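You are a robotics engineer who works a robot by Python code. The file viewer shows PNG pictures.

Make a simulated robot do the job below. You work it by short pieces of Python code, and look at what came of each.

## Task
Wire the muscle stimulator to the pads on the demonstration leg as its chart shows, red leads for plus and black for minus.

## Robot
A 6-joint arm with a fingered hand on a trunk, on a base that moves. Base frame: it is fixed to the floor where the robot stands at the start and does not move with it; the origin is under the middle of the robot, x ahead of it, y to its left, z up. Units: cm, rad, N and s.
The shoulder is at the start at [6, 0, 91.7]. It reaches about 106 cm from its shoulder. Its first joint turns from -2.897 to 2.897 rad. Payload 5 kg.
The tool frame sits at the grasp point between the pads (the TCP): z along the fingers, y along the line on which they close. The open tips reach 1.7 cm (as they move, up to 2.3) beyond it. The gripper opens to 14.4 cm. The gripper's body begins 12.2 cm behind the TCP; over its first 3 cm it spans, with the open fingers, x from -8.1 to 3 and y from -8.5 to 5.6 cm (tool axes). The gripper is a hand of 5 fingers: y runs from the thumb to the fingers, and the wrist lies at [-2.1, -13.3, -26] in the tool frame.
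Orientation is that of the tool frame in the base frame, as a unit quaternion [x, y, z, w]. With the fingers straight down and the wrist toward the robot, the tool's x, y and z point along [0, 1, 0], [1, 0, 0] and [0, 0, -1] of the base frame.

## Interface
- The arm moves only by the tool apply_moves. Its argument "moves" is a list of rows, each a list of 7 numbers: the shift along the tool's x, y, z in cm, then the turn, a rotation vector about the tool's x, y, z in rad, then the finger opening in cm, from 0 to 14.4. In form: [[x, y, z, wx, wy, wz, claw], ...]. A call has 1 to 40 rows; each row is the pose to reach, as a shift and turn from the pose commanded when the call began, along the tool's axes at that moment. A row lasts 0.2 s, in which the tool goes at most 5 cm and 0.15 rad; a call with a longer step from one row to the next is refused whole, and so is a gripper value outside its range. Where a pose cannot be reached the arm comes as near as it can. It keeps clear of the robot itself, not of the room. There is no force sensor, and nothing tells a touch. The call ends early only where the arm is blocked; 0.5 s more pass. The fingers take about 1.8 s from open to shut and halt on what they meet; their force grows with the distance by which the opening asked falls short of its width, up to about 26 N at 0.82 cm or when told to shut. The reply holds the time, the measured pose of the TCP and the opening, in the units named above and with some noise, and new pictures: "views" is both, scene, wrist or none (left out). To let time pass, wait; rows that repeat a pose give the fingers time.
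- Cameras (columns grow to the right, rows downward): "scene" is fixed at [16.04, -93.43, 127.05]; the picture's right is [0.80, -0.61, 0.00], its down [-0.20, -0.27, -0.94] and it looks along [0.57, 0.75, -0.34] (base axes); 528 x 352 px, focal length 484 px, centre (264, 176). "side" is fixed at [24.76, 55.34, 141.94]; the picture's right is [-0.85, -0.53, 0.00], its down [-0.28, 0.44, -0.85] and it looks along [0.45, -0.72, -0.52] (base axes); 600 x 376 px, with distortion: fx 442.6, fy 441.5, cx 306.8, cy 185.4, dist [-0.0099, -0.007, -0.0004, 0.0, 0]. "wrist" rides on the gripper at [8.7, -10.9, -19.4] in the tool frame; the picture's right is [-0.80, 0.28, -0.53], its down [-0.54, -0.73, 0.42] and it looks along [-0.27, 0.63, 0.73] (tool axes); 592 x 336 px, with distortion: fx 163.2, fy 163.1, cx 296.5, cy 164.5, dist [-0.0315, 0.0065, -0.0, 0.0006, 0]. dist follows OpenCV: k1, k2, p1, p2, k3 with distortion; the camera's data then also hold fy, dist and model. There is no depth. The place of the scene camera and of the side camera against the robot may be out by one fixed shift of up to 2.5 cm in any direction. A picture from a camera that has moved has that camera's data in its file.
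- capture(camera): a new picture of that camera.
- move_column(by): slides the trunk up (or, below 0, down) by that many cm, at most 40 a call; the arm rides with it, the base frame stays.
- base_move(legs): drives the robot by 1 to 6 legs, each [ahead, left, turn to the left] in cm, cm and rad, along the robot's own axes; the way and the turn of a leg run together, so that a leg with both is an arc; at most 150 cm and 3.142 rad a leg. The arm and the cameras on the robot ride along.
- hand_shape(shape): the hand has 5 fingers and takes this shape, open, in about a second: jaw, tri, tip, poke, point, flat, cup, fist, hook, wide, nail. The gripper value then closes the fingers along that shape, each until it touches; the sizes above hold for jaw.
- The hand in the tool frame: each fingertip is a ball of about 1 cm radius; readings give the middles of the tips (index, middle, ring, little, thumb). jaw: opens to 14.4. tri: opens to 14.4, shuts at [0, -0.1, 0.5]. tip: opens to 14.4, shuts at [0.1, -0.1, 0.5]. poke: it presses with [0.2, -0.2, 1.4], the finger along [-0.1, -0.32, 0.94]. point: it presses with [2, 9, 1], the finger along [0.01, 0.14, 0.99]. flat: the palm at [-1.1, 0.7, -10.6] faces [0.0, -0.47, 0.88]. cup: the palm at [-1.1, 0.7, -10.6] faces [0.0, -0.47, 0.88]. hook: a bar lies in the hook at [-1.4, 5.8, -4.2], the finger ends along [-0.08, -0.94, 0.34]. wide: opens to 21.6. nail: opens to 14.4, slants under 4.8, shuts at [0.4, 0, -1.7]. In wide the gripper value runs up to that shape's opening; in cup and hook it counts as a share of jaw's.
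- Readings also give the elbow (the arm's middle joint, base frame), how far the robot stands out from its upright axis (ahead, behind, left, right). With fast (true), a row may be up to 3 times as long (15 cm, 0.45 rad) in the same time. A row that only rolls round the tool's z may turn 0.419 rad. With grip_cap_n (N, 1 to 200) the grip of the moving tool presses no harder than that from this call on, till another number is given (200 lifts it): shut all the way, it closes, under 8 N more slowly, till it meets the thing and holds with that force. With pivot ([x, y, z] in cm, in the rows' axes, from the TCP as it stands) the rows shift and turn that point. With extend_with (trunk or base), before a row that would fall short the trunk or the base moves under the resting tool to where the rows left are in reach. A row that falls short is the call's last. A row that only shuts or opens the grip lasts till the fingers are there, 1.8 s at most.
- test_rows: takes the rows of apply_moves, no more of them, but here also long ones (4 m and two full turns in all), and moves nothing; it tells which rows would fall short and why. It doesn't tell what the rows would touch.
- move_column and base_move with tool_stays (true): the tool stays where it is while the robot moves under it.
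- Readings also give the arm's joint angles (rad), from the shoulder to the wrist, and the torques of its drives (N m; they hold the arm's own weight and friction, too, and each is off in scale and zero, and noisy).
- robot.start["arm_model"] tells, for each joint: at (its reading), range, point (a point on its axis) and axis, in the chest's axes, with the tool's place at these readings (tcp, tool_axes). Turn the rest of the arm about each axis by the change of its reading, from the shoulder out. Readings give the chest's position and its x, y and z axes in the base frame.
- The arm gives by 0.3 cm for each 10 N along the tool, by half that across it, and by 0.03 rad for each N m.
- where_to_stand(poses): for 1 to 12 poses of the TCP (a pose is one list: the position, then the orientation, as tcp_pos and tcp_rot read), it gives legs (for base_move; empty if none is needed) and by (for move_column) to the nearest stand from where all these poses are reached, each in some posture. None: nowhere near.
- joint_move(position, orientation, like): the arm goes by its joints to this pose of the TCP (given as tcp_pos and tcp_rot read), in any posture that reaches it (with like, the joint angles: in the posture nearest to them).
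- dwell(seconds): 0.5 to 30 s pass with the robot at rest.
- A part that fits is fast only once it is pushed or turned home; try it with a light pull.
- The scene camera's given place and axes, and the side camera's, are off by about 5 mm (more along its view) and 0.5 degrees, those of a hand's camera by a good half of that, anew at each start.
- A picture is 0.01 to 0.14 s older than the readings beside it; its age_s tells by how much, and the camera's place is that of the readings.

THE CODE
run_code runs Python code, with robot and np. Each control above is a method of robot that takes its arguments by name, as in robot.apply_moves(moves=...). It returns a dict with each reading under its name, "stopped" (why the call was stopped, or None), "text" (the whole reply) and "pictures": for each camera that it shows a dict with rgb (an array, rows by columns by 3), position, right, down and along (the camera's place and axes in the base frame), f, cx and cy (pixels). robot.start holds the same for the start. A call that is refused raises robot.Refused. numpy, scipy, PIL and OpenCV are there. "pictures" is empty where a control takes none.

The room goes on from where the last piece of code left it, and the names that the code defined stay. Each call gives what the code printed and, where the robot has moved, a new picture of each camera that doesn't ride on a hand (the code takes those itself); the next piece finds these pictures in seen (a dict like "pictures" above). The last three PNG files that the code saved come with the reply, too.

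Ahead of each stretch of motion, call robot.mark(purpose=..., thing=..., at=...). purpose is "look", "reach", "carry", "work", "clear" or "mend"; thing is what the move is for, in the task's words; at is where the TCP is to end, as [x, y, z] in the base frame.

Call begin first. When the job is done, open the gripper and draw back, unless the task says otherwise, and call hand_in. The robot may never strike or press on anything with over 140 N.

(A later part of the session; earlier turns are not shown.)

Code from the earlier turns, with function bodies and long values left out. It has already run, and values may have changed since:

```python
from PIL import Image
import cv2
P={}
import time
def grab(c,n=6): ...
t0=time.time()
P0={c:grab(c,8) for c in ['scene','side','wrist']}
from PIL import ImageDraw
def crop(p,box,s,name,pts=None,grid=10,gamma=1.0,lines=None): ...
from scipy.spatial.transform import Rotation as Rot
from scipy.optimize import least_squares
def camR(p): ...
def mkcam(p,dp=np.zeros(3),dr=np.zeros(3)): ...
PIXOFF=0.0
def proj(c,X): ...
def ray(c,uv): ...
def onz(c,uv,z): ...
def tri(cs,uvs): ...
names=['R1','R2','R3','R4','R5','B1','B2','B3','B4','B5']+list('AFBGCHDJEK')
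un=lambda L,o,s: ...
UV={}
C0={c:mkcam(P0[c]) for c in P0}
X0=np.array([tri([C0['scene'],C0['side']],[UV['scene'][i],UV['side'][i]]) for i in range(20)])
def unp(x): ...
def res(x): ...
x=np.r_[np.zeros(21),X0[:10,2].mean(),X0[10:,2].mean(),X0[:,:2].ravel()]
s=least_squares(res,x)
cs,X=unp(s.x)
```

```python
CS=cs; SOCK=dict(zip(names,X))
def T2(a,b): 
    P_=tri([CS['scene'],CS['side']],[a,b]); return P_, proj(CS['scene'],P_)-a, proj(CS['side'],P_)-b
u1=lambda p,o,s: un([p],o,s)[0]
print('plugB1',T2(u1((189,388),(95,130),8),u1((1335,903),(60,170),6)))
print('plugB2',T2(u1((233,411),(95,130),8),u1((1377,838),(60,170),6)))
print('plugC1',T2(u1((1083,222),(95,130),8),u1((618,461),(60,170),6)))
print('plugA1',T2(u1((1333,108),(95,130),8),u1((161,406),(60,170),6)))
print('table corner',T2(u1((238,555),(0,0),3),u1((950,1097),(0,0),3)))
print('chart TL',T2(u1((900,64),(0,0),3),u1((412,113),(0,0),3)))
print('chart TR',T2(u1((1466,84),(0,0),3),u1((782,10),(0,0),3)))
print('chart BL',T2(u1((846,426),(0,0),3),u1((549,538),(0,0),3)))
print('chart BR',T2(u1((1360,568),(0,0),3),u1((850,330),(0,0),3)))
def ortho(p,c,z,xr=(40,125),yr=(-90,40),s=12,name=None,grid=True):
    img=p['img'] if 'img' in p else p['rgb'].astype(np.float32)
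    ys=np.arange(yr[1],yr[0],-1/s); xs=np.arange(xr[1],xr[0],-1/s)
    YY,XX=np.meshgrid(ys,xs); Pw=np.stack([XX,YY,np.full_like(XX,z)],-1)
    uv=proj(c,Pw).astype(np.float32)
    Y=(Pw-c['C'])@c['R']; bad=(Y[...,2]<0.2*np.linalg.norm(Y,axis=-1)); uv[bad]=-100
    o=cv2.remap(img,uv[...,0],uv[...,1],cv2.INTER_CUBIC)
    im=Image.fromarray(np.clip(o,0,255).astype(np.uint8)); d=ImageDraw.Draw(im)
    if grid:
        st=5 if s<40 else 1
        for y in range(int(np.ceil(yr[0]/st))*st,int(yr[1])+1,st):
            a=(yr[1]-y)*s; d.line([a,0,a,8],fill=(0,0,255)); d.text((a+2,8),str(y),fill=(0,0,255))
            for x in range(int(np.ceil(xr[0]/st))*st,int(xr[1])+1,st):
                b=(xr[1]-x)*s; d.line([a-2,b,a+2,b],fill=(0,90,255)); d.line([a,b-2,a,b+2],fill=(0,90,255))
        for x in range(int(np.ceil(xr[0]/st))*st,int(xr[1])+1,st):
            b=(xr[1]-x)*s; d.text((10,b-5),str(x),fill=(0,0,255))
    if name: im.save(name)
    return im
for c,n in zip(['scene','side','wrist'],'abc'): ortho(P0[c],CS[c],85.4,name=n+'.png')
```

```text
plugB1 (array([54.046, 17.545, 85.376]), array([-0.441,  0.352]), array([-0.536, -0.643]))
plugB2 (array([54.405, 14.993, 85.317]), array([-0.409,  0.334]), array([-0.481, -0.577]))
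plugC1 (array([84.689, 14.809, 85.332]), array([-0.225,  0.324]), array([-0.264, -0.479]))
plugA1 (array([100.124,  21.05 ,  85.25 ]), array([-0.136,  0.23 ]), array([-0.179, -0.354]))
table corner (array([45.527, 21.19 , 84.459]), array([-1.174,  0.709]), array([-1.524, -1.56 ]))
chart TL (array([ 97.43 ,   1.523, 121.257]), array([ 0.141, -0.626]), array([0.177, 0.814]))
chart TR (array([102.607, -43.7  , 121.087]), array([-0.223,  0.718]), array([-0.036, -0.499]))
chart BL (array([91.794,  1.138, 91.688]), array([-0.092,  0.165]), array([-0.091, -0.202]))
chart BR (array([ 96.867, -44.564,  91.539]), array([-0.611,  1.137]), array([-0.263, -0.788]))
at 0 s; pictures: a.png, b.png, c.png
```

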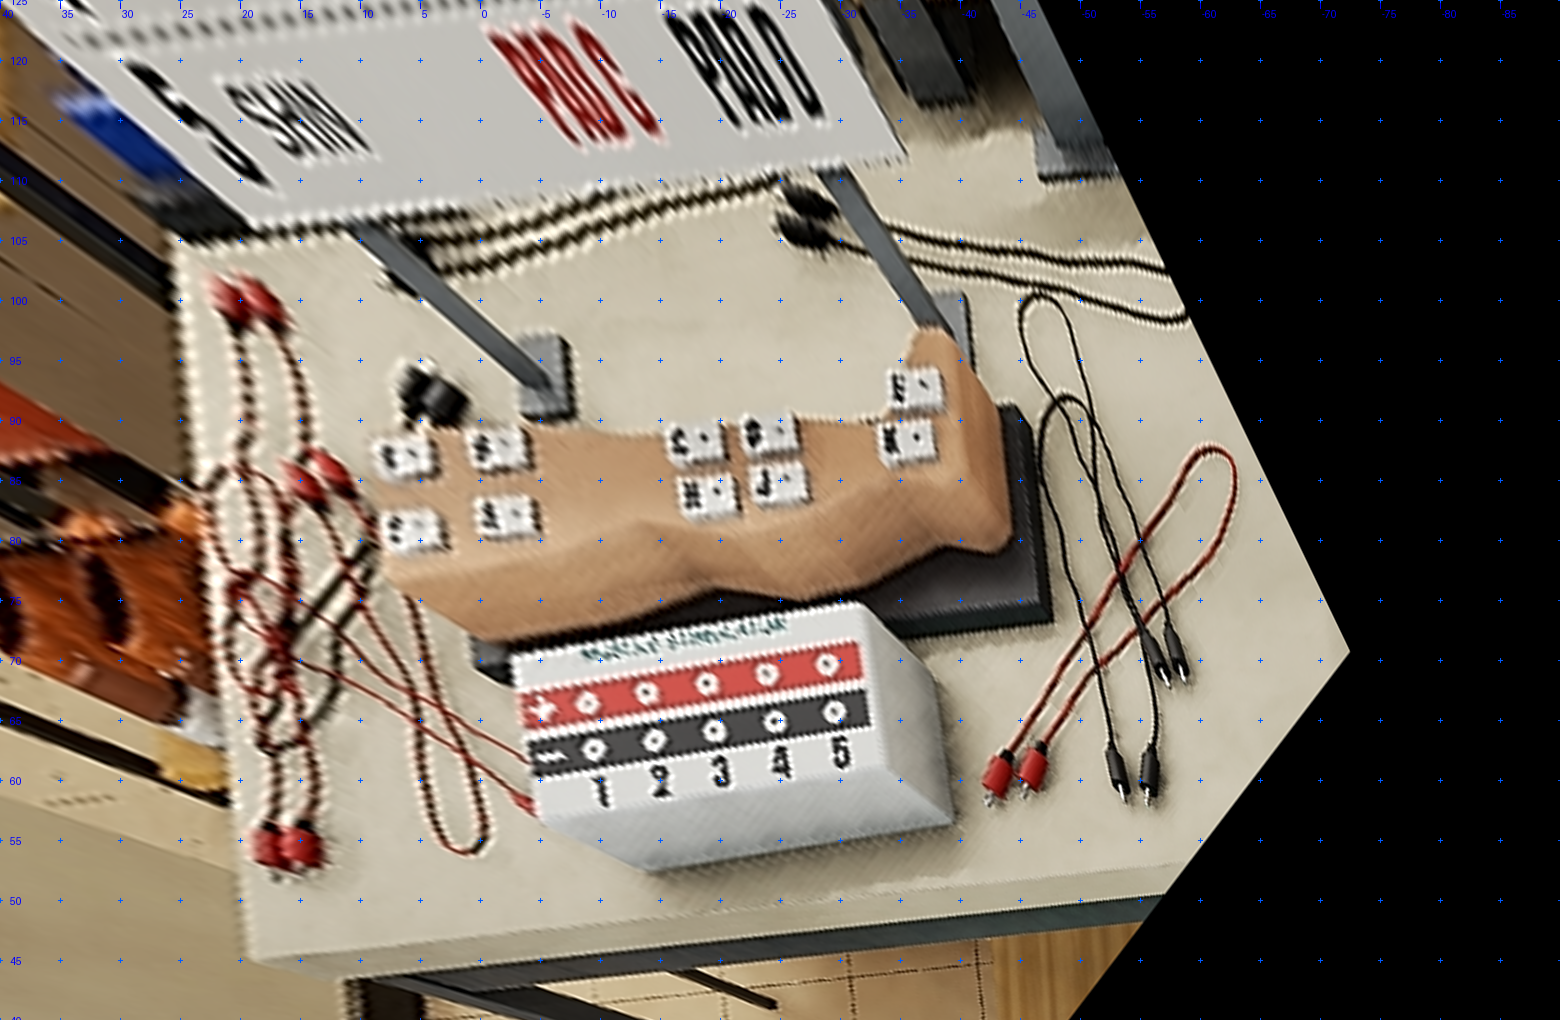

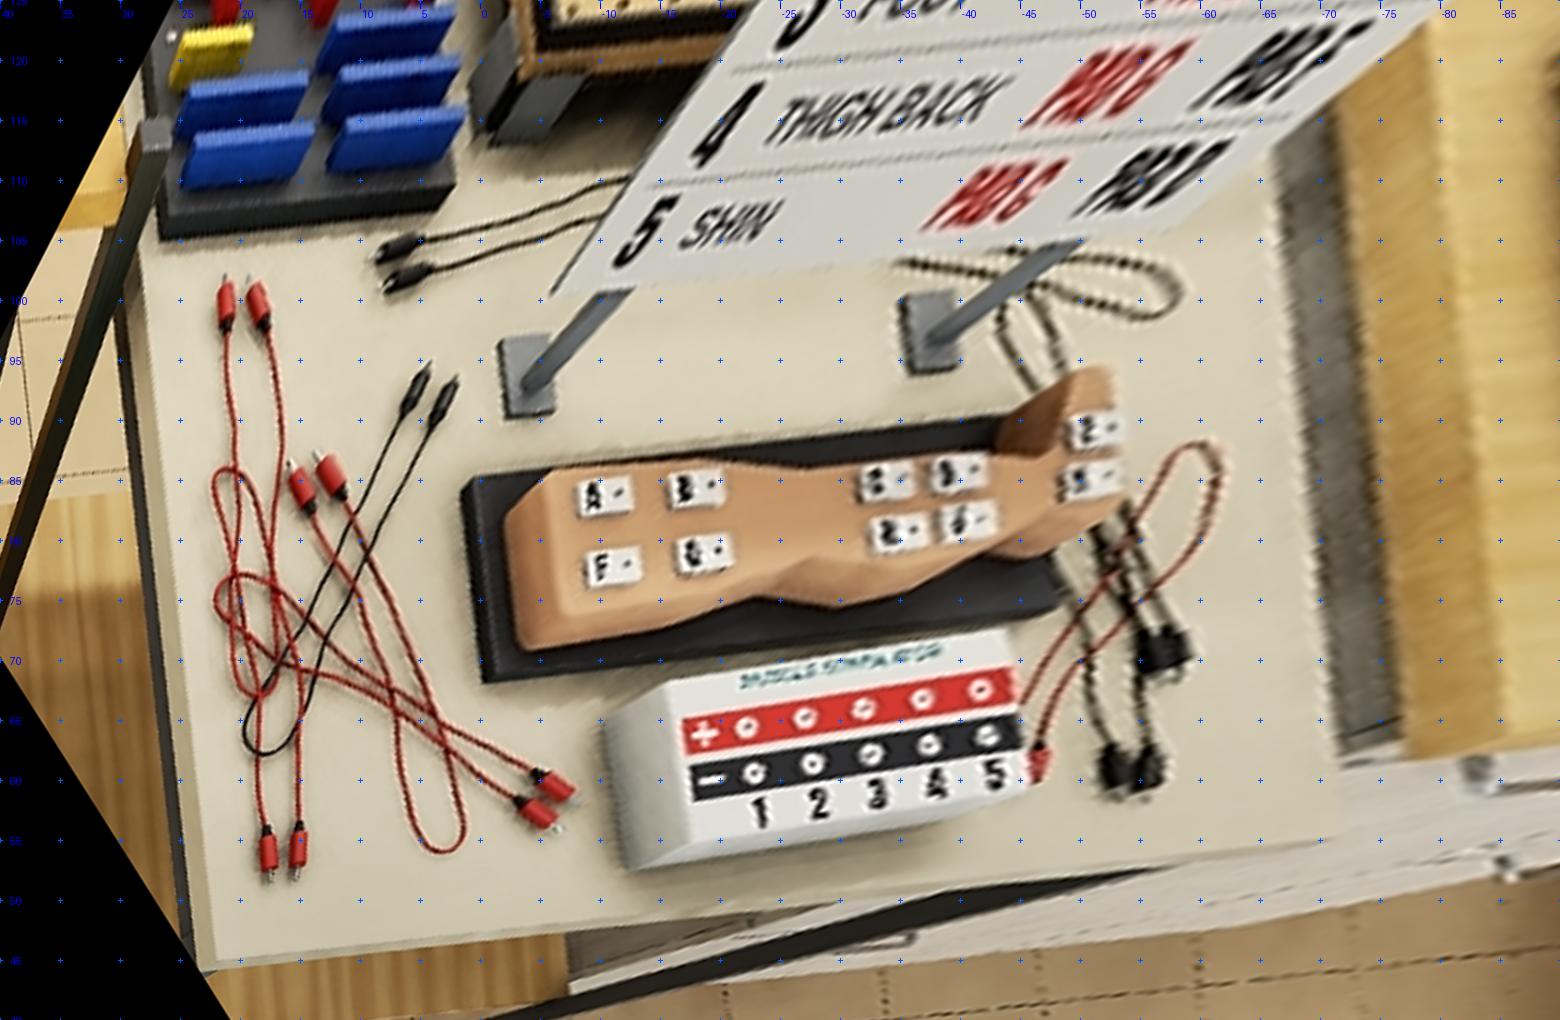

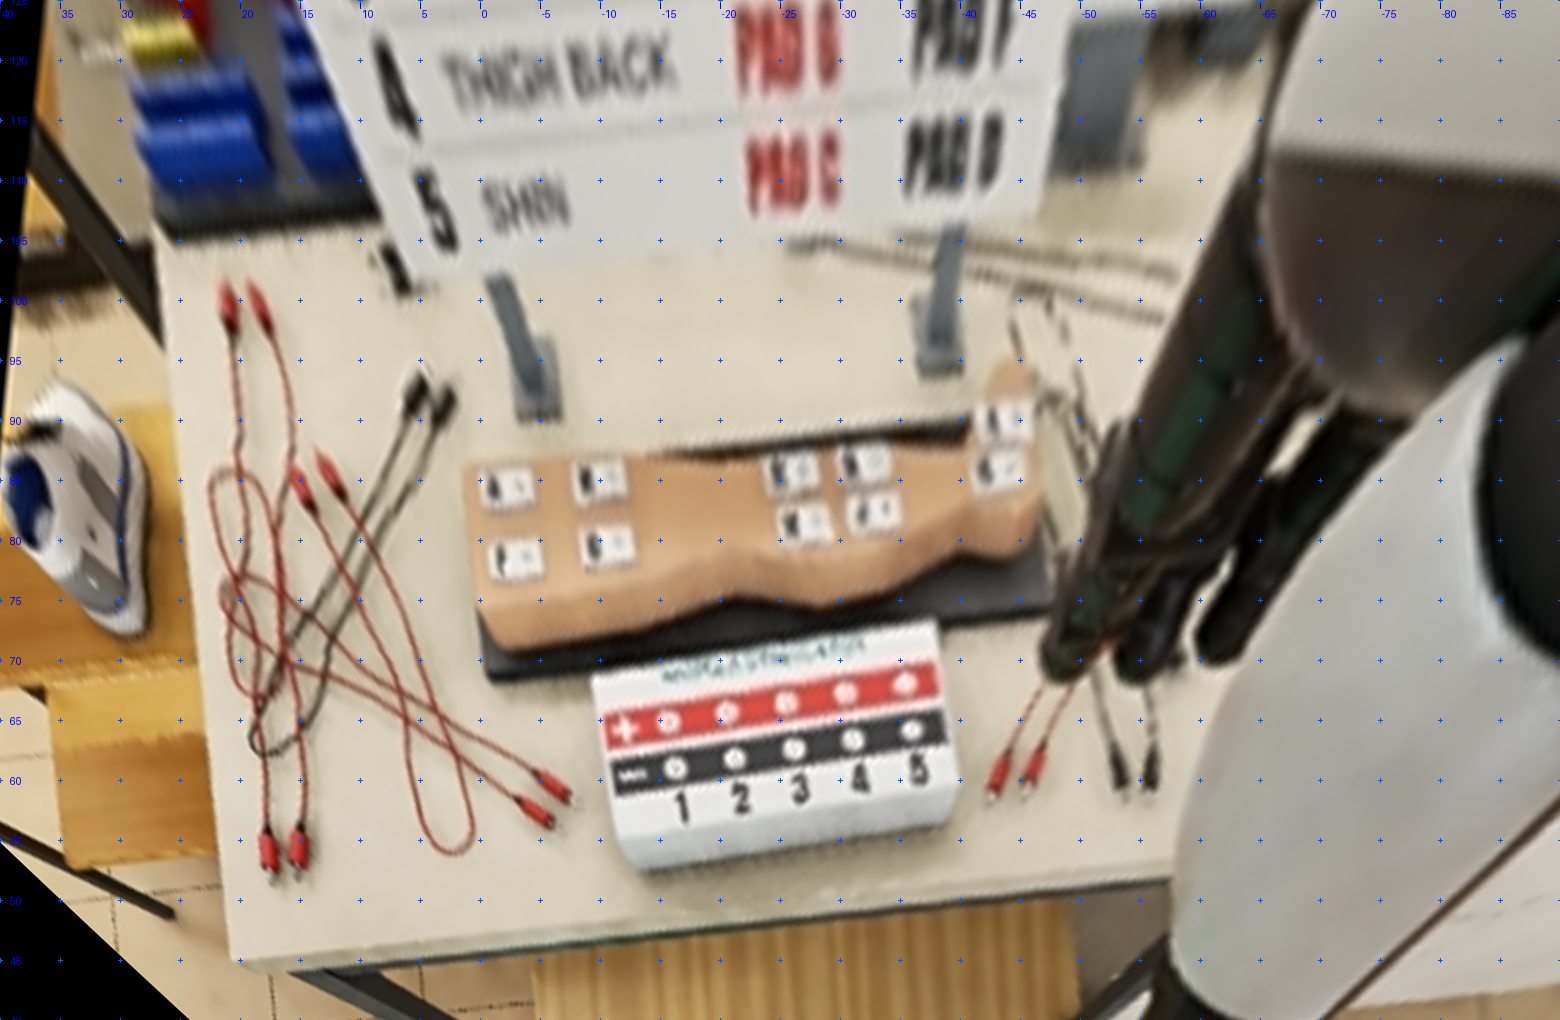

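```python
AM=robot.start['arm_model']
Q0=np.array(AM['at']); JP=np.array(AM['point']); JA=np.array(AM['axis']); JR=np.array(AM['range'])
def orth(R):
    U,_,V=np.linalg.svd(R); return U@V
TR0=orth(np.array(AM['tool_axes']).T); TP0=np.array(AM['tcp'])
ACT=[0,1,3,4,5,6]
def rv(v):
    return cv2.Rodrigues(np.asarray(v,float))[0]
def lg(R): return Rot.from_matrix(R).as_rotvec()
def fk(q):
    R=np.eye(3);t=np.zeros(3);pts=[];axs=[]
    for i in ACT:
        p=R@JP[i]+t; a=R@JA[i]; a=a/np.linalg.norm(a); pts.append(p); axs.append(a)
        Ri=rv(a*(q[i]-Q0[i])); R=Ri@R; t=Ri@(t-p)+p
    return R@TP0+t,R@TR0,np.array(pts),np.array(axs)
def jac(q):
    p,R,pts,axs=fk(q); return np.r_[np.cross(axs,p-pts).T,axs.T],p,R
def ik(p,R,q,chest,it=30):
    # chest = (pos, yaw)
    Rc=rv([0,0,chest[1]]); p=Rc.T@(p-chest[0]); R=Rc.T@R; q=np.array(q,float)
    for k in range(it):
        J,pp,RR=jac(q); e=np.r_[p-pp,30*lg(R@RR.T)]; J[3:]*=30
        if np.linalg.norm(e)<1e-3: break
        dq=J.T@np.linalg.solve(J@J.T+0.5*np.eye(6),e); m=np.abs(dq).max()
        if m>0.4: dq*=0.4/m
        q[ACT]+=dq
    return q,np.linalg.norm(e)
for q6 in [0,0.372,1,2,2.5]:
    q=Q0.copy(); q[5]=q6; _,_,pts,axs=fk(q); print(q6,np.degrees(np.arccos(axs[3]@axs[5])))
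print('chair leg',onz(CS['side'],np.array([524.,281]),0),'table legs',onz(CS['side'],np.array([404.,320]),0),onz(CS['wrist'],np.array([136.,186]),0),onz(CS['wrist'],np.array([261.,231]),0))
for z in [10,20,30]:
    print('base rim',z,onz(CS['wrist'],np.array([[168.,260],[155,225],[120,208],[160,300],[60,212]]),z)[:,:2].round(0).tolist())
print('shelf',tri([CS['side'],CS['wrist']],[np.array([407.,259]),np.array([282.,224])]))
print('chair', onz(CS['wrist'],np.array([[296.,306],[234,317]]),0))
ortho(P0['side'],CS['side'],85.35,xr=(50,62),yr=(-10,22),s=50,name='a.png')
ortho(P0['scene'],CS['scene'],85.35,xr=(55,75),yr=(-62,-40),s=50,name='b.png')
```

```text
0 0.0035293659072034335
0.372 18.427864038612434
1 49.05621852117312
2 93.54764285969756
2.5 110.52277785433152
chair leg [  19.636 -119.702    0.   ] table legs [ 57.22  -69.541   0.   ] [46.847 18.537  0.   ] [ 57.361 -71.652   0.   ]
base rim 10 [[18.0, -25.0], [31.0, -8.0], [32.0, 12.0], [2.0, -33.0], [20.0, 30.0]]
base rim 20 [[19.0, -25.0], [30.0, -9.0], [31.0, 9.0], [4.0, -32.0], [20.0, 25.0]]
base rim 30 [[19.0, -25.0], [30.0, -11.0], [30.0, 6.0], [5.0, -32.0], [21.0, 20.0]]
shelf [ 61.818 -76.665  25.217]
chair [[  19.353 -121.269    0.   ]
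 [   3.11   -77.384    0.   ]]
at 0 s; pictures: a.png, b.png
```

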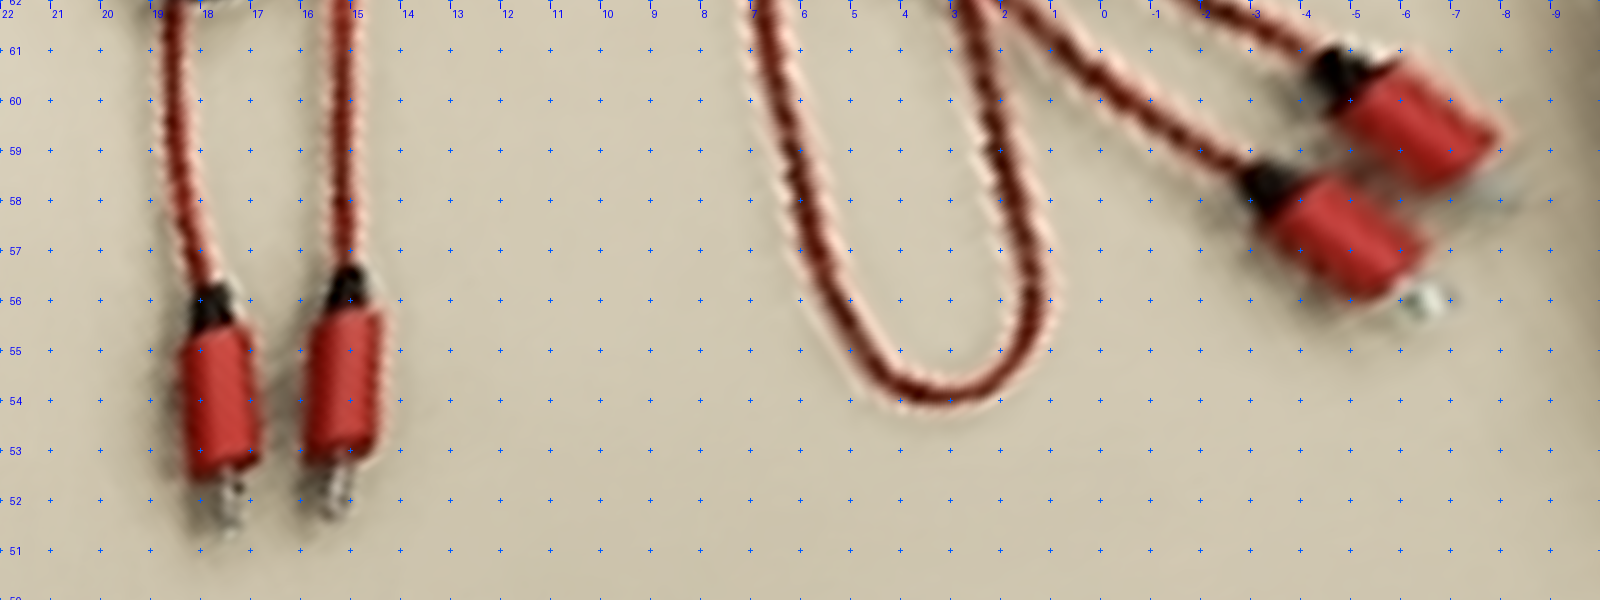

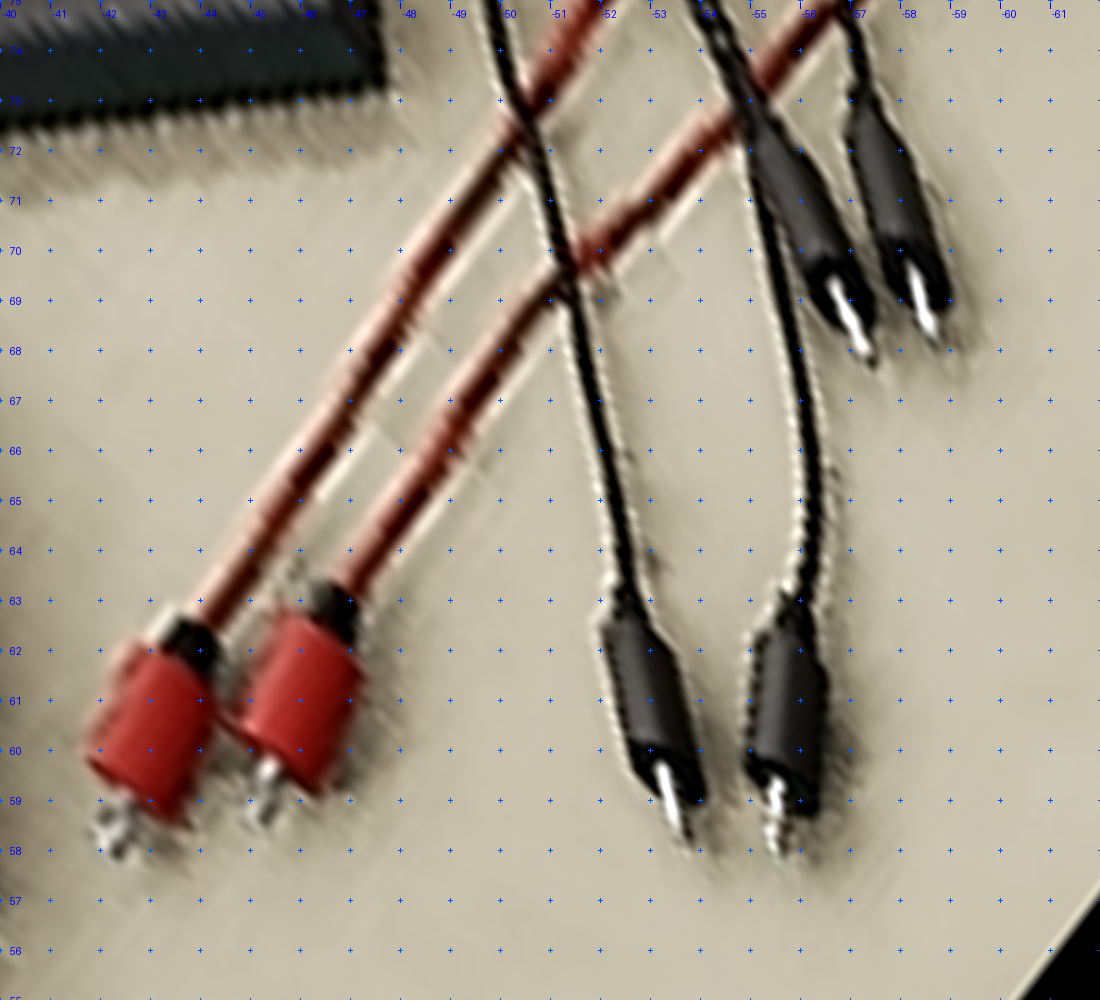

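```python
robot.mark(purpose='reach',thing='plug of a red lead',at=[84.5,14.5,86])
r=robot.hand_shape(shape='tip'); print(r['text'])
P1={c:grab(c,4) for c in ['scene','side','wrist']}
crop(P1['scene'],(0,0,220,130),6,'a.png',gamma=0.6)
crop(P1['side'],(460,0,600,100),9,'b.png',gamma=0.6)
crop(P1['wrist'],(200,80,592,336),4,'c.png',gamma=0.6)
```

```text
t: 0.9
tcp_pos: [32.64, -38.27, 117.57]
tcp_rot: [0.708, 0.706, 0.0, 0.0]
opening: 13.97
shape: tip
fingertips: [[-0.01, 7.62, 0.61], [-1.32, -0.49, -6.01], [-3.64, -0.94, -7.65], [-5.22, -1.34, -8.01], [0.03, -8.27, 0.3]]
joint angles: [1.25, 0.023, 0.0, 1.225, -0.059, 2.014, -1.794]
joint torques: [-0.49, -19.84, 0.81, -12.5, 2.27, 0.46, -0.17]
elbow: [7.42, -4.49, 127.11]
trunk travel left (down, up): [-32.6, 26.4]
robot x, y, heading: [0.03, -0.23, -0.002]
stands out: [41.7, 31.9, 31.9, 47.1]
chest position: [-0.01, -0.13, 91.73]
chest axes: [[1.0, 0.0, 0.0], [0.0, 1.0, 0.0006], [0.0, -0.0006, 1.0]]
at 1 s; pictures: scene, side, a.png, b.png, c.png
```

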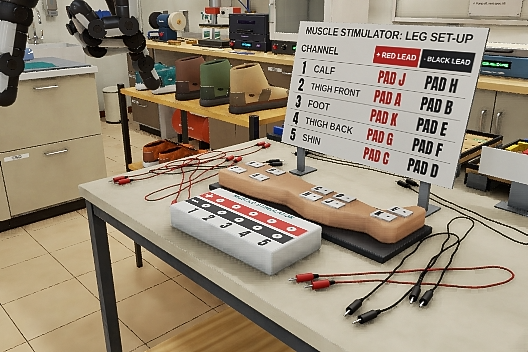

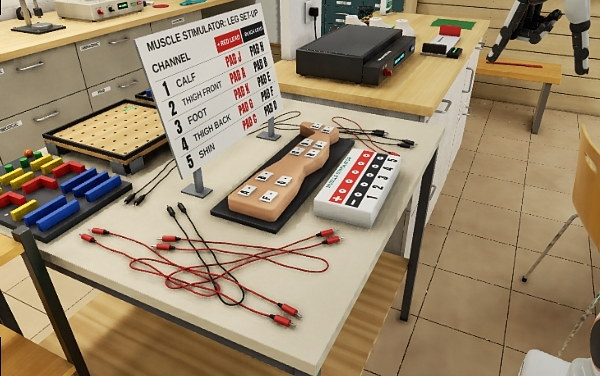

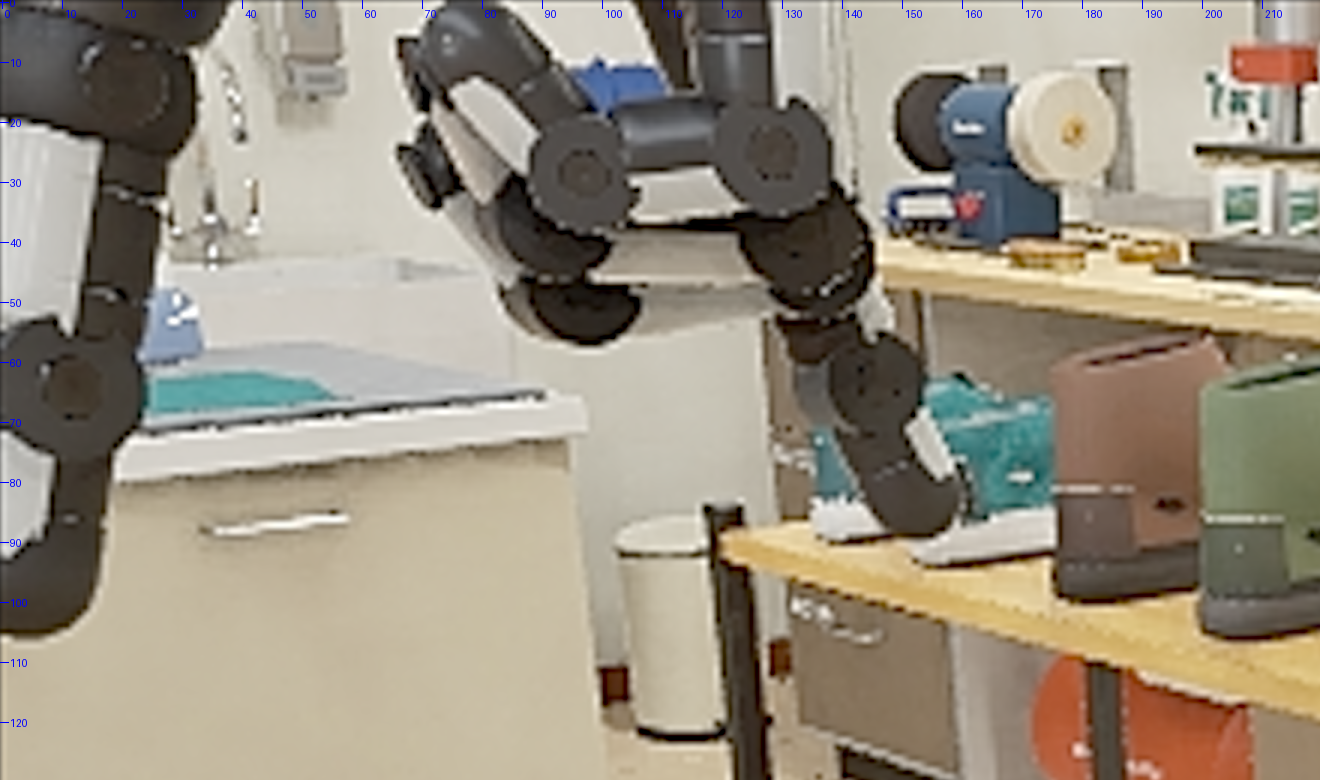

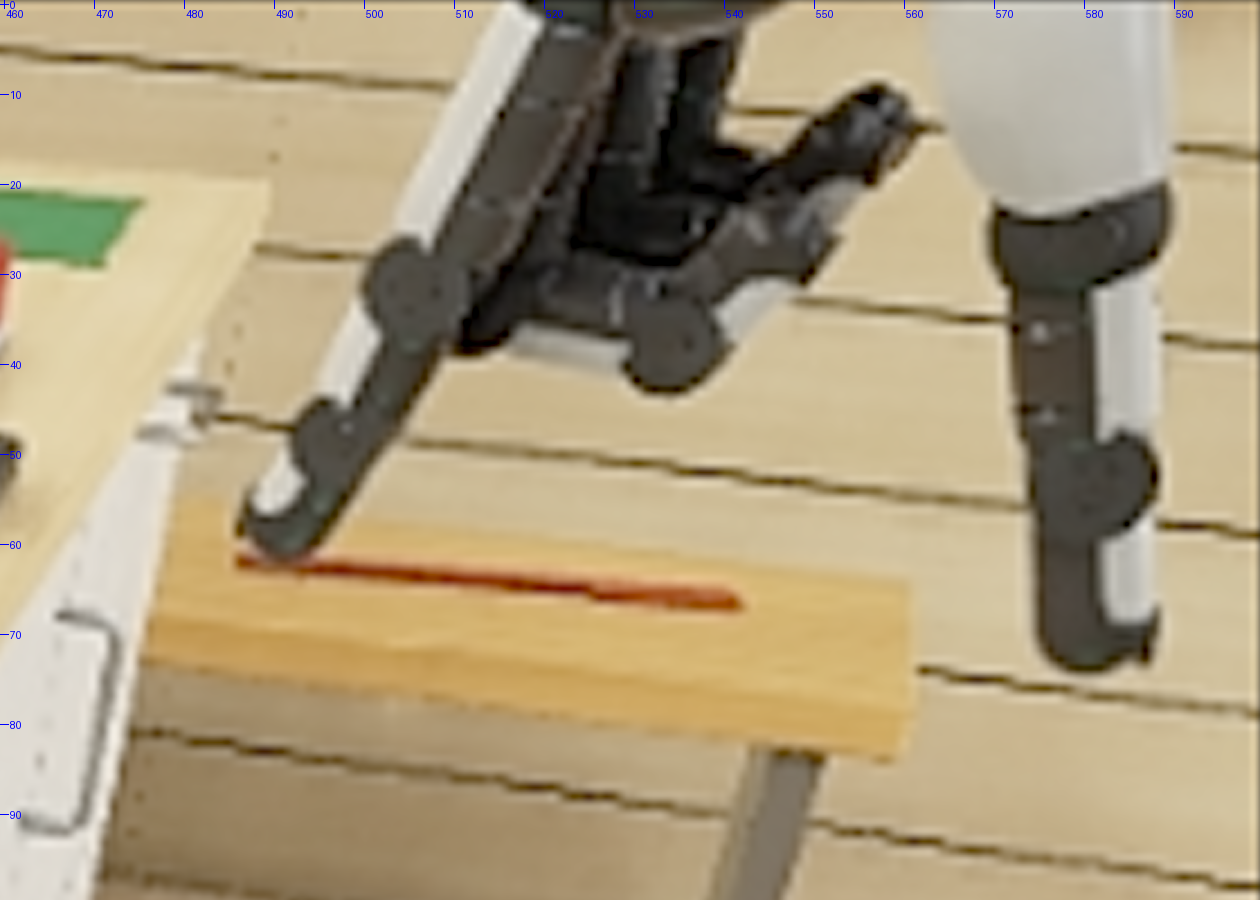

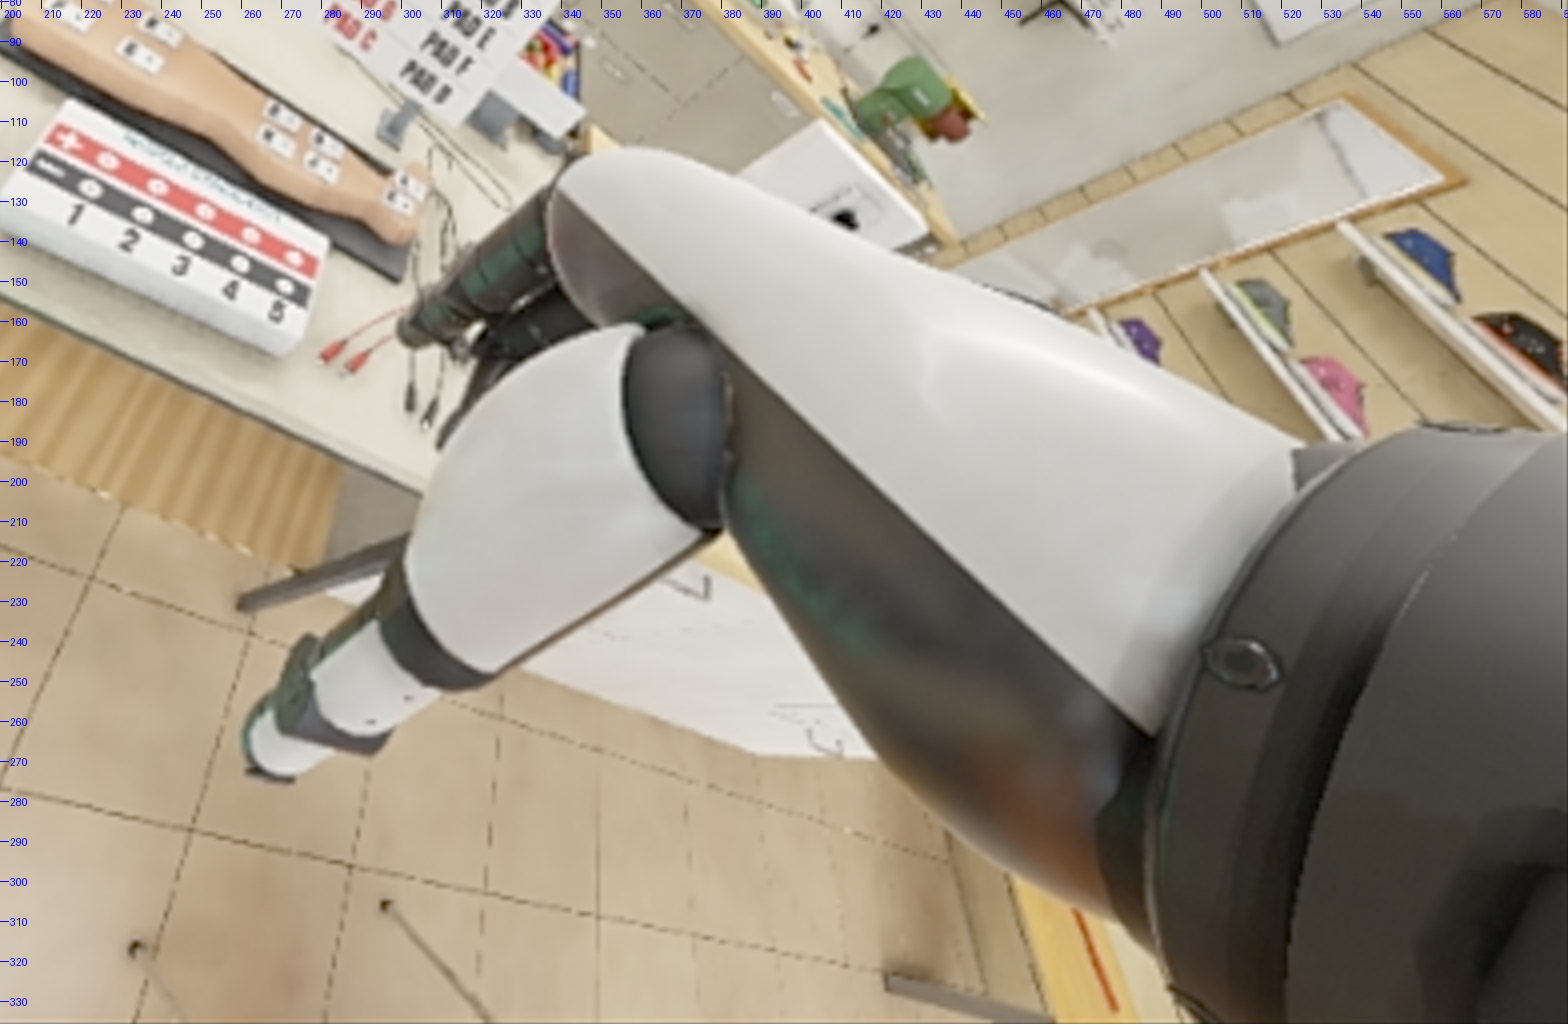

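```python
def pose(r): return np.array(r['tcp_pos'],float),Rot.from_quat(r['tcp_rot']).as_matrix()
p,R=pose(r)
def onplane(c,uv,p0,n):
    d=ray(c,np.array(uv,float)); t=((p0-c['C'])@n)/(d@n); return c['C']+d*t
for nm,uv,xt in [('lit DIP',(97,28),-5.6),('lit PIP',(128,25),-6.0),('ring DIP',(92,36),-3.7),('ring PIP',(134,42),-3.9),('mid DIP',(97,48),-1.4),('mid PIP',(137,50),-1.6),('idx tip',(150.5,81),0),('idx DIP',(145,63),0.1),('th IP',(12,64),0),('th MCP',(21,13),0)]:
    print(nm,R.T@(onplane(CS['scene'],uv,p+R[:,0]*xt,R[:,0])-p))
for nm,uv,xt in [('mid DIP',(534,37),-1.4),('idx tip',(490.5,57),0),('idx DIP',(496,48),0.1),('idx PIP',(505,31),0.3),('th tip',(580,69.5),0),('th IP',(582,53),0),('th MCP',(579,25),0)]:
    print(nm,R.T@(onplane(CS['side'],uv,p+R[:,0]*xt,R[:,0])-p))
ft=np.array(r['fingertips'])@R.T+p
print(proj(CS['scene'],ft[[0,4]]),proj(CS['side'],ft[[0,4]]),proj(mkcam(P1['wrist']),ft[[0,4]]))
UP=np.array([0,0,1.])
def hd(deg): return np.array([np.cos(np.radians(deg)),np.sin(np.radians(deg)),0])
def Rpick(head,a):
    a=np.radians(a); d=hd(head); x=np.cos(a)*d+np.sin(a)*UP; z=np.sin(a)*d-np.cos(a)*UP
    return np.c_[x,np.cross(z,x),z]
def Rins(yaw,a):
    a=np.radians(a); h=hd(yaw); z=np.cos(a)*h-np.sin(a)*UP; x=-np.sin(a)*h-np.cos(a)*UP
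    return np.c_[x,np.cross(z,x),z]
rng=np.random.default_rng(0)
def allik(p,R,chest,n=30):
    S=[]
    for i in range(n):
        q=np.array([rng.uniform(-1,1),rng.uniform(0,1.2),0,rng.uniform(.5,1.8),rng.uniform(-3,3),rng.uniform(-2.8,2.8),rng.uniform(-3,3)])
        q,e=ik(p,R,q,chest,40); q=(q+np.pi)%(2*np.pi)-np.pi
        if e<0.05 and q[3]>0 and abs(q[0])<2 and not any(np.abs(q-s).max()<0.1 for s in S): S.append(q)
    return S
PL={'RA':([100,21,85.3],2),'RB':([54.4,15,85.3],178),'RC':([84.7,14.8,85.3],25),'RD':([57.2,-4.8,85.3],-122),'KA':([92.5,5.5,85.3],-25)}
ch=(np.array([10,0,110.]),0)
for k,(pp,h) in PL.items():
    print(k,[ (q.round(2).tolist()) for q in allik(np.array(pp),Rpick(h,40),ch,14)])
for k in ['A','C','R2','R5']:
  for yaw in [-40,0,30]:
    print(k,yaw,[ (q.round(2).tolist()) for q in allik(SOCK[k]+[0,0,2],Rins(yaw,40),ch,14)])
```

```text
lit DIP [-5.6   -0.477 -5.965]
lit PIP [-6.     2.445 -6.163]
ring DIP [-3.7   -0.414 -5.133]
ring PIP [-3.9    3.768 -4.368]
mid DIP [-1.4   0.71 -3.76]
mid PIP [-1.6    4.981 -3.321]
idx tip [-0.     6.964  0.428]
idx DIP [ 0.1    6.517 -1.653]
th IP [-0.    -7.306 -2.598]
th MCP [-0.    -5.737 -7.295]
mid DIP [-1.4    1.055 -3.736]
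idx tip [-0.     7.914  0.813]
idx DIP [ 0.1    7.227 -1.102]
idx PIP [ 0.3    6.229 -4.542]
th tip [-0.    -8.224  0.707]
th IP [ 0.    -7.71  -2.271]
th MCP [-0.    -5.889 -7.003]
[[155.862  82.03 ]
 [  6.573  94.649]] [[492.233  56.197]
 [580.955  67.417]] [[306.217 164.004]
 [273.054 262.96 ]]
RA [[-0.48, 1.23, 0.0, 0.79, -1.39, 1.3, 2.38], [-0.48, 1.23, 0.0, 0.78, 2.48, -1.3, -0.04]]
RB [[-0.02, 0.76, 0.0, 1.69, -1.94, -1.68, 2.0], [-0.02, 0.76, 0.0, 1.69, 0.18, 1.68, -2.17]]
RC [[-0.39, 0.64, 0.0, 1.92, 1.56, -0.73, 0.39], [-0.39, 0.64, 0.0, 1.92, -1.96, 0.73, -3.13]]
RD [[-0.06, 0.89, 0.0, 1.44, -0.81, 2.13, -3.0], [-0.06, 0.89, 0.0, 1.44, -2.48, -2.13, 1.62]]
KA [[-0.37, 1.11, 0.0, 1.02, 2.65, -1.56, 0.35], [-0.37, 1.11, 0.0, 1.02, -1.41, 1.56, 2.57]]
A -40 [[0.1, 0.3, 0.0, 2.25, 2.66, 0.54, 2.12], [0.1, 0.3, 0.0, 2.25, -0.21, -0.54, -0.75]]
A 0 [[0.41, 0.46, 0.0, 2.0, 1.19, 1.08, 2.57], [0.41, 0.46, 0.0, 2.0, -1.37, -1.08, 0.01]]
A 30 [[0.46, 0.71, 0.0, 1.57, 0.56, 1.62, 2.42], [0.46, 0.71, 0.0, 1.57, -1.62, -1.62, 0.25]]
C -40 [[0.56, 0.47, 0.0, 1.99, 1.79, 0.68, 2.61], [0.56, 0.47, 0.0, 1.99, -1.01, -0.68, -0.18]]
C 0 [[0.73, 0.74, 0.0, 1.52, -1.57, -1.41, 0.28], [0.73, 0.74, 0.0, 1.52, 0.77, 1.41, 2.61]]
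C 30 [[0.72, 1.1, 0.0, 0.86, 0.16, 2.14, 2.3], [0.72, 1.1, 0.0, 0.86, -1.51, -2.14, 0.64]]
R2 -40 [[0.69, 0.14, 0.0, 2.54, -0.85, -0.87, -0.39], [0.69, 0.14, 0.0, 2.54, 1.83, 0.87, 2.29]]
R2 0 [[0.89, 0.41, 0.0, 2.12, 0.76, 1.41, 2.3], [0.89, 0.41, 0.0, 2.12, -1.57, -1.41, -0.04]]
R2 30 [[0.85, 0.64, 0.0, 1.72, -1.75, -1.87, 0.12], [0.85, 0.64, 0.0, 1.72, 0.21, 1.87, 2.08]]
R5 -40 [[0.91, 0.36, 0.0, 2.2, 1.47, 0.95, 2.47], [0.91, 0.36, 0.0, 2.2, -1.17, -0.95, -0.17]]
R5 0 [[1.01, 0.66, 0.0, 1.69, 0.56, 1.6, 2.36], [1.01, 0.66, 0.0, 1.69, -1.63, -1.6, 0.17]]
R5 30 [[0.96, 0.95, 0.0, 1.17, -0.04, 2.22, 1.99], [0.96, 0.95, 0.0, 1.17, -1.61, -2.22, 0.42]]
at 1 s; pictures: none, as the robot has not moved
```

```python
lib = r'''
from scipy.spatial.transform import Slerp
from scipy.ndimage import gaussian_filter1d
ST={}
def upd(r):
    ST['r']=r; ST['q']=np.array(r['joint angles'],float); ST['p'],ST['R']=pose(r)
    ax=np.array(r['chest axes']); ST['chest']=(np.array(r['chest position'],float),np.arctan2(ax[0][1],ax[0][0])); ST['w']=r['opening']
    return r
def brief(r):
    print('t',r['t'],'stopped',r['stopped'],'tcp',r['tcp_pos'],'open',r['opening'],'q',r['joint angles'],'tau',r['joint torques'],'chest',r['chest position'],'tips',r['fingertips'][0],r['fingertips'][4])
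def hand_spheres(w):
    h=w/2
    S=[(.1,h+1,.5,1),(.1,.8*h+2.5,-1.3,1.05),(.2,.6*h+3.3,-3,1),(.3,.5*h+3.9,-4.5,1.1),(.6,3.6,-7.3,1.1),(.8,3,-10,1.3),
       (0,-h-1,.4,1.05),(0,-.8*h-2.9,-2,1.15),(0,-.6*h-3.6,-4.5,1.2),(0,-4.8,-7,1.6),(.3,-5,-10,2.4),(.3,-5.5,-13,3),
       (-6,-.5,-6,1.1),(-6.1,2.4,-6.1,1.15),(-3.8,-.2,-5.1,1.1),(-4,3.9,-4.4,1.15),(-3.9,1.8,-4.7,1),(-1.4,.9,-3.7,1.1),(-1.6,5,-3.3,1.1),(-1.5,3,-3.5,1),
       (-6,2,-10,1.8),(-5.5,-1,-13,2.7),(-1,-1,-13,3.5),(-2.1,-6,-16.5,4.5),(-2.1,-10,-21.5,5),(-2.1,-13.3,-26,6),(8.7,-11.5,-20.2,3),(5,-11.5,-21,3)]
    S=np.array(S,float); return S[:,:3],S[:,3]
def box(c,half,R): return (np.array(c,float),np.array(half,float),R)
def bdist(b,P):
    d=np.abs((P-b[0])@b[2])-b[1]; return np.linalg.norm(np.maximum(d,0),axis=-1)+np.minimum(d.max(-1),0)
ZT=84.75
def mkenv():
    Rz=lambda a: rv([0,0,np.radians(a)])
    E={'table':box([95,-20,ZT-2],[46,46,2],Rz(6)),'stim':box([61,-24.2,87],[6.6,13.8,2.35],Rz(9.1)),
       'plate':box([79.5,-22.8,85.3],[8.7,24,.6],Rz(6.3)),'leg':box([78.5,-23.5,87.5],[6.3,22.5,2.7],Rz(6.3)),'toe':box([85,-43,87.5],[5,3.5,2.7],Rz(6.3)),
       'chart':box([97.6,-21.4,106.4],[.6,23.2,15.3],Rz(6.4)@rv([0,np.radians(10.8),0])),
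       'postL':box([93.5,-3.8,89],[1,1.2,4.3],Rz(6.4)),'postR':box([97.5,-38,89],[1,1.2,4.3],Rz(6.4)),
       'footL':box([93.7,-3.8,85],[3.2,2.2,.4],Rz(6.4)),'footR':box([97.5,-38,85],[3.2,2.2,.4],Rz(6.4)),
       'blocks':box([119,15,86.7],[12.5,12.5,2.2],Rz(6)),'peg':box([128,-14,88],[15,15,3.3],Rz(6)),'rack':box([85,55,80],[25,22,14],Rz(6)),'counter':box([110,-105,70],[48,30,22],Rz(6))}
    return E
ENV=mkenv(); STAND=[]
def clearance(p,R,w,q=None,chest=None):
    S,rad=hand_spheres(w); P=S@R.T+p
    if q is not None:
        _,_,pts,_=fk(q); pts=pts@rv([0,0,chest[1]]).T+chest[0]
        A=np.array([pts[2]+(pts[4]-pts[2])*t for t in np.linspace(0,1,7)]); P=np.r_[P,A]; rad=np.r_[rad,[7]*7]
    out={}
    for k,b in ENV.items():
        d=bdist(b,P)-rad; out[k]=(d.min(),int(d.argmin()))
    for k in STAND:
        v=P-SOCK[k]; v[:,2]-=np.clip(v[:,2],0,3.2); d=np.linalg.norm(v,axis=1)-rad-.6; out['plug'+k]=(d.min(),int(d.argmin()))
    return out
def mkpath(wps,vmax=4.2,wmax=.13,smooth=1.0,ease=True):
    # wps: list of (p,R,opening[,slow factor for the leg that ends here])
    Ps=[];Qs=[];Ws=[];dt=.05
    for a,b in zip(wps[:-1],wps[1:]):
        f=b[3] if len(b)>3 else 1.; v=lg(a[1].T@b[1])
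        T=f*max(np.linalg.norm(np.array(b[0])-a[0])/vmax,np.linalg.norm(v)/wmax,abs(b[2]-a[2])/1.6,.2); n=max(int(np.ceil(T/dt)),1)
        for t in np.arange(n)/n:
            Ps.append(np.array(a[0])*(1-t)+np.array(b[0])*t); Qs.append(Rot.from_matrix(a[1]@rv(v*t)).as_quat()); Ws.append(a[2]*(1-t)+b[2]*t)
    Ps.append(np.array(wps[-1][0],float)); Qs.append(Rot.from_matrix(wps[-1][1]).as_quat()); Ws.append(wps[-1][2])
    Qs=np.array(Qs)
    for i in range(1,len(Qs)):
        if Qs[i]@Qs[i-1]<0: Qs[i]*=-1
    A=np.c_[np.array(Ps),Qs,Ws]
    if smooth>0:
        sg=.5*smooth/dt; pad=int(2*sg)
        A=np.r_[np.repeat(A[:1],pad,0),A,np.repeat(A[-1:],pad,0)]; A=gaussian_filter1d(A,sg,axis=0,mode='nearest',truncate=2.0)
    n=max(int(np.ceil((len(A)-1)*dt)),1); idx=np.linspace(0,len(A)-1,n+1)[1:]
    B=np.array([np.interp(idx,np.arange(len(A)),A[:,j]) for j in range(8)]).T
    out=[(b[:3],Rot.from_quat(b[3:7]).as_matrix(),float(np.clip(b[7],0,14.4))) for b in B]
    out[-1]=(np.array(wps[-1][0],float),wps[-1][1],wps[-1][2]); return out
def check(path,q=None,chest=None,verbose=True,lim=3):
    q=ST['q'].copy() if q is None else np.array(q); chest=ST['chest'] if chest is None else chest
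    worst={};Qs=[];emax=0
    for i,(p,R,w) in enumerate(path):
        q,e=ik(p,R,q,chest); Qs.append(q.copy()); emax=max(emax,e)
        for k,(d,j) in clearance(p,R,w,q,chest).items():
            if k not in worst or d<worst[k][0]: worst[k]=(round(float(d),2),j,i)
    Qs=np.array(Qs); marg=np.minimum(Qs-JR[:,0],JR[:,1]-Qs)[:,ACT].min(0)
    if verbose:
        print('rows',len(path),'ikerr %.2f'%emax,'limit margin',marg.round(2),'min|q6| %.2f'%np.abs(Qs[:,5]).min(),'maxstep %.2f'%(np.abs(np.diff(Qs,axis=0)).max() if len(Qs)>1 else 0),'qend',Qs[-1].round(2))
        print('  near:',{k:v for k,v in worst.items() if v[0]<lim})
    return Qs,emax,marg,worst
def torows(path,ref=None):
    p0,R0=(ST['cp'],ST['cR']) if ref is None else ref
    rows=[];prev=np.zeros(3)
    for p,R,w in path:
        v=lg(R0.T@R); rows.append([float(x) for x in np.r_[R0.T@(p-p0),v,w]])
    return rows
def run(path,quiet=False,**kw):
    while path:
        n=min(len(path),40)
        for i in range(n):
            if np.linalg.norm(lg(ST['cR'].T@path[i][1]))>3.1: n=i; break
        part,path=path[:n],path[n:]
        r=upd(robot.apply_moves(moves=torows(part),**kw))
        ST['cp'],ST['cR'],ST['cw']=part[-1]
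        err=ST['p']-ST['cp']
        if r['stopped'] or np.linalg.norm(err)>1.0:
            print('!!',r['text']); return r
    if not quiet:
        brief(r); print('   err',err,lg(ST['R']@ST['cR'].T))
    return r
def cur(): return (ST['cp'].copy(),ST['cR'].copy(),ST['cw'])
def sync(): ST['cp'],ST['cR']=ST['p'].copy(),ST['R'].copy()
'''
exec(lib); upd(r); sync(); ST['cw']=14.4
A_=38
print('rack post',T2(np.array([254.,116]),np.array([21.,231])))
qn=np.array([0,.7,0,1.6,0,-1.3,.5])
for cz in [96,102,108]:
    ch=(np.array([12,2,cz],float),0); print('chest',cz)
    for k,(pp,h) in PL.items():
        print(' ',k,[ (q.round(2).tolist()) for q in allik(np.array(pp),Rpick(h,A_),ch,10) if q[5]<0])
    for k,yaw in [('A',0),('A',-30),('C',0),('R2',0),('B2',0),('R5',0)]:
        print(' ',k,yaw,[ (q.round(2).tolist()) for q in allik(SOCK[k]+[0,0,2],Rins(yaw,A_),ch,10) if q[5]<0])
```

```text
rack post (array([104.192,  30.275,  91.236]), array([-0.25,  0.48]), array([-0.407, -0.831]))
chest 96
  RA [[-0.46, 0.95, 0.0, 0.93, 2.59, -1.39, -0.17]]
  RB [[0.02, 0.44, 0.0, 1.78, -1.87, -1.91, 2.2]]
  RC [[-0.37, 0.32, 0.0, 1.97, 1.98, -0.72, -0.15]]
  RD [[-0.02, 0.6, 0.0, 1.54, -2.3, -2.43, 1.75]]
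  KA [[-0.34, 0.83, 0.0, 1.14, 2.74, -1.67, 0.22]]
  A 0 [[0.47, 0.19, 0.0, 1.98, -1.52, -1.21, 0.34]]
  A -30 [[0.25, -0.01, 0.0, 2.22, -1.28, -0.5, 0.13]]
  C 0 [[0.78, 0.55, 0.0, 1.47, -1.56, -1.59, 0.52]]
  R2 0 [[0.97, 0.15, 0.0, 2.06, -1.58, -1.66, 0.3]]
  B2 0 [[1.04, 0.12, 0.0, 2.1, -1.59, -1.72, 0.29]]
  R5 0 [[1.07, 0.47, 0.0, 1.61, -1.56, -1.85, 0.45]]
chest 102
  RA [[-0.46, 1.02, 0.0, 0.97, 2.53, -1.32, -0.1]]
  RB [[0.02, 0.54, 0.0, 1.8, -1.93, -1.78, 2.07]]
  RC [[-0.37, 0.43, 0.0, 1.99, 1.78, -0.7, 0.08]]
  RD [[-0.02, 0.68, 0.0, 1.56, -2.43, -2.24, 1.63]]
  KA [[-0.34, 0.91, 0.0, 1.17, 2.69, -1.59, 0.27]]
  A 0 [[0.47, 0.29, 0.0, 2.03, -1.45, -1.16, 0.16]]
  A -30 [[0.25, 0.1, 0.0, 2.27, -0.95, -0.56, -0.21]]
  C 0 [[0.78, 0.62, 0.0, 1.52, -1.56, -1.53, 0.39]]
  R2 0 [[0.97, 0.26, 0.0, 2.1, -1.58, -1.57, 0.14]]
  B2 0 [[1.04, 0.22, 0.0, 2.15, -1.61, -1.62, 0.12]]
  R5 0 [[1.07, 0.55, 0.0, 1.65, -1.59, -1.76, 0.31]]
chest 108
  RA [[-0.46, 1.1, 0.0, 0.96, 2.47, -1.27, -0.04]]
  RB [[0.02, 0.65, 0.0, 1.8, -1.97, -1.66, 1.95]]
  RC [[-0.37, 0.55, 0.0, 1.99, 1.61, -0.71, 0.29]]
  RD [[-0.02, 0.79, 0.0, 1.56, -2.52, -2.08, 1.54]]
  KA [[-0.34, 1.0, 0.0, 1.16, 2.65, -1.52, 0.31]]
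  A 0 [[0.47, 0.4, 0.0, 2.05, -1.37, -1.14, -0.01]]
  A -30 [[0.25, 0.24, 0.0, 2.3, -0.69, -0.66, -0.44]]
  C 0 [[0.78, 0.71, 0.0, 1.54, -1.55, -1.47, 0.27]]
  R2 0 [[0.97, 0.38, 0.0, 2.12, -1.58, -1.49, -0.03]]
  B2 0 [[1.04, 0.35, 0.0, 2.16, -1.61, -1.53, -0.05]]
  R5 0 [[1.07, 0.65, 0.0, 1.67, -1.61, -1.68, 0.18]]
at 1 s; pictures: none, as the robot has not moved
```

```python
VIEWS=[]
def snap(tag,n=6,cams=('wrist','scene','side')):
    V={c:grab(c,n if c=='wrist' else 2) for c in cams}
    V['tag']=tag; V['p']=ST['p'].copy(); V['R']=ST['R'].copy(); V['r']={k:v for k,v in ST['r'].items() if k!='pictures'}; V['cmd']=cur()
    VIEWS.append(V); return V
V0=dict(P0); V0['tag']='start'; V0['p'],V0['R']=pose(robot.start); V0['r']={k:v for k,v in robot.start.items() if k!='pictures'}; VIEWS.append(V0)
robot.mark(purpose='reach',thing='plug of a red lead',at=[84.5,14.5,86])
r=upd(robot.move_column(by=13)); brief(r); sync(); snap('col')
r=upd(robot.base_move(legs=[[12,2,0]])); print(r['text']); sync(); V=snap('base')
c=robot.capture(camera='wrist'); print(c['text'], c.keys())
crop(V['wrist'],(0,0,592,336),3,'a.png',pts=proj(mkcam(V['wrist']),X),grid=50)
```

```text
t 3.0 stopped None tcp [32.69, -38.22, 130.58] open 13.97 q [1.25, 0.023, 0.0, 1.227, -0.059, 2.014, -1.794] tau [-0.34, -19.98, 0.49, -13.5, 2.05, 0.59, -0.11] chest [0.07, -0.04, 104.63] tips [-0.01, 7.62, 0.61] [0.03, -8.27, 0.3]
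t: 4.6
tcp_pos: [44.88, -36.13, 130.67]
tcp_rot: [0.707, 0.707, 0.0, -0.001]
opening: 13.97
shape: tip
fingertips: [[-0.01, 7.62, 0.61], [-1.26, -0.55, -6.58], [-3.66, -1.12, -7.89], [-5.21, -1.18, -8.68], [0.03, -8.27, 0.3]]
joint angles: [1.25, 0.023, 0.0, 1.225, -0.061, 2.016, -1.794]
joint torques: [-0.81, -19.35, 0.91, -12.95, 2.1, 0.47, -0.05]
elbow: [19.53, -2.69, 139.94]
trunk travel left (down, up): [-45.6, 13.4]
robot x, y, heading: [11.71, 2.24, 0.002]
stands out: [41.7, 31.9, 31.9, 47.1]
chest position: [12.03, 1.95, 104.72]
chest axes: [[1.0, 0.0001, -0.0001], [-0.0001, 1.0, 0.0006], [0.0001, -0.0006, 1.0]]
taken dict_keys(['stopped', 'text', 'taken', 'pictures'])
at 5 s; pictures: scene, side, a.png
```

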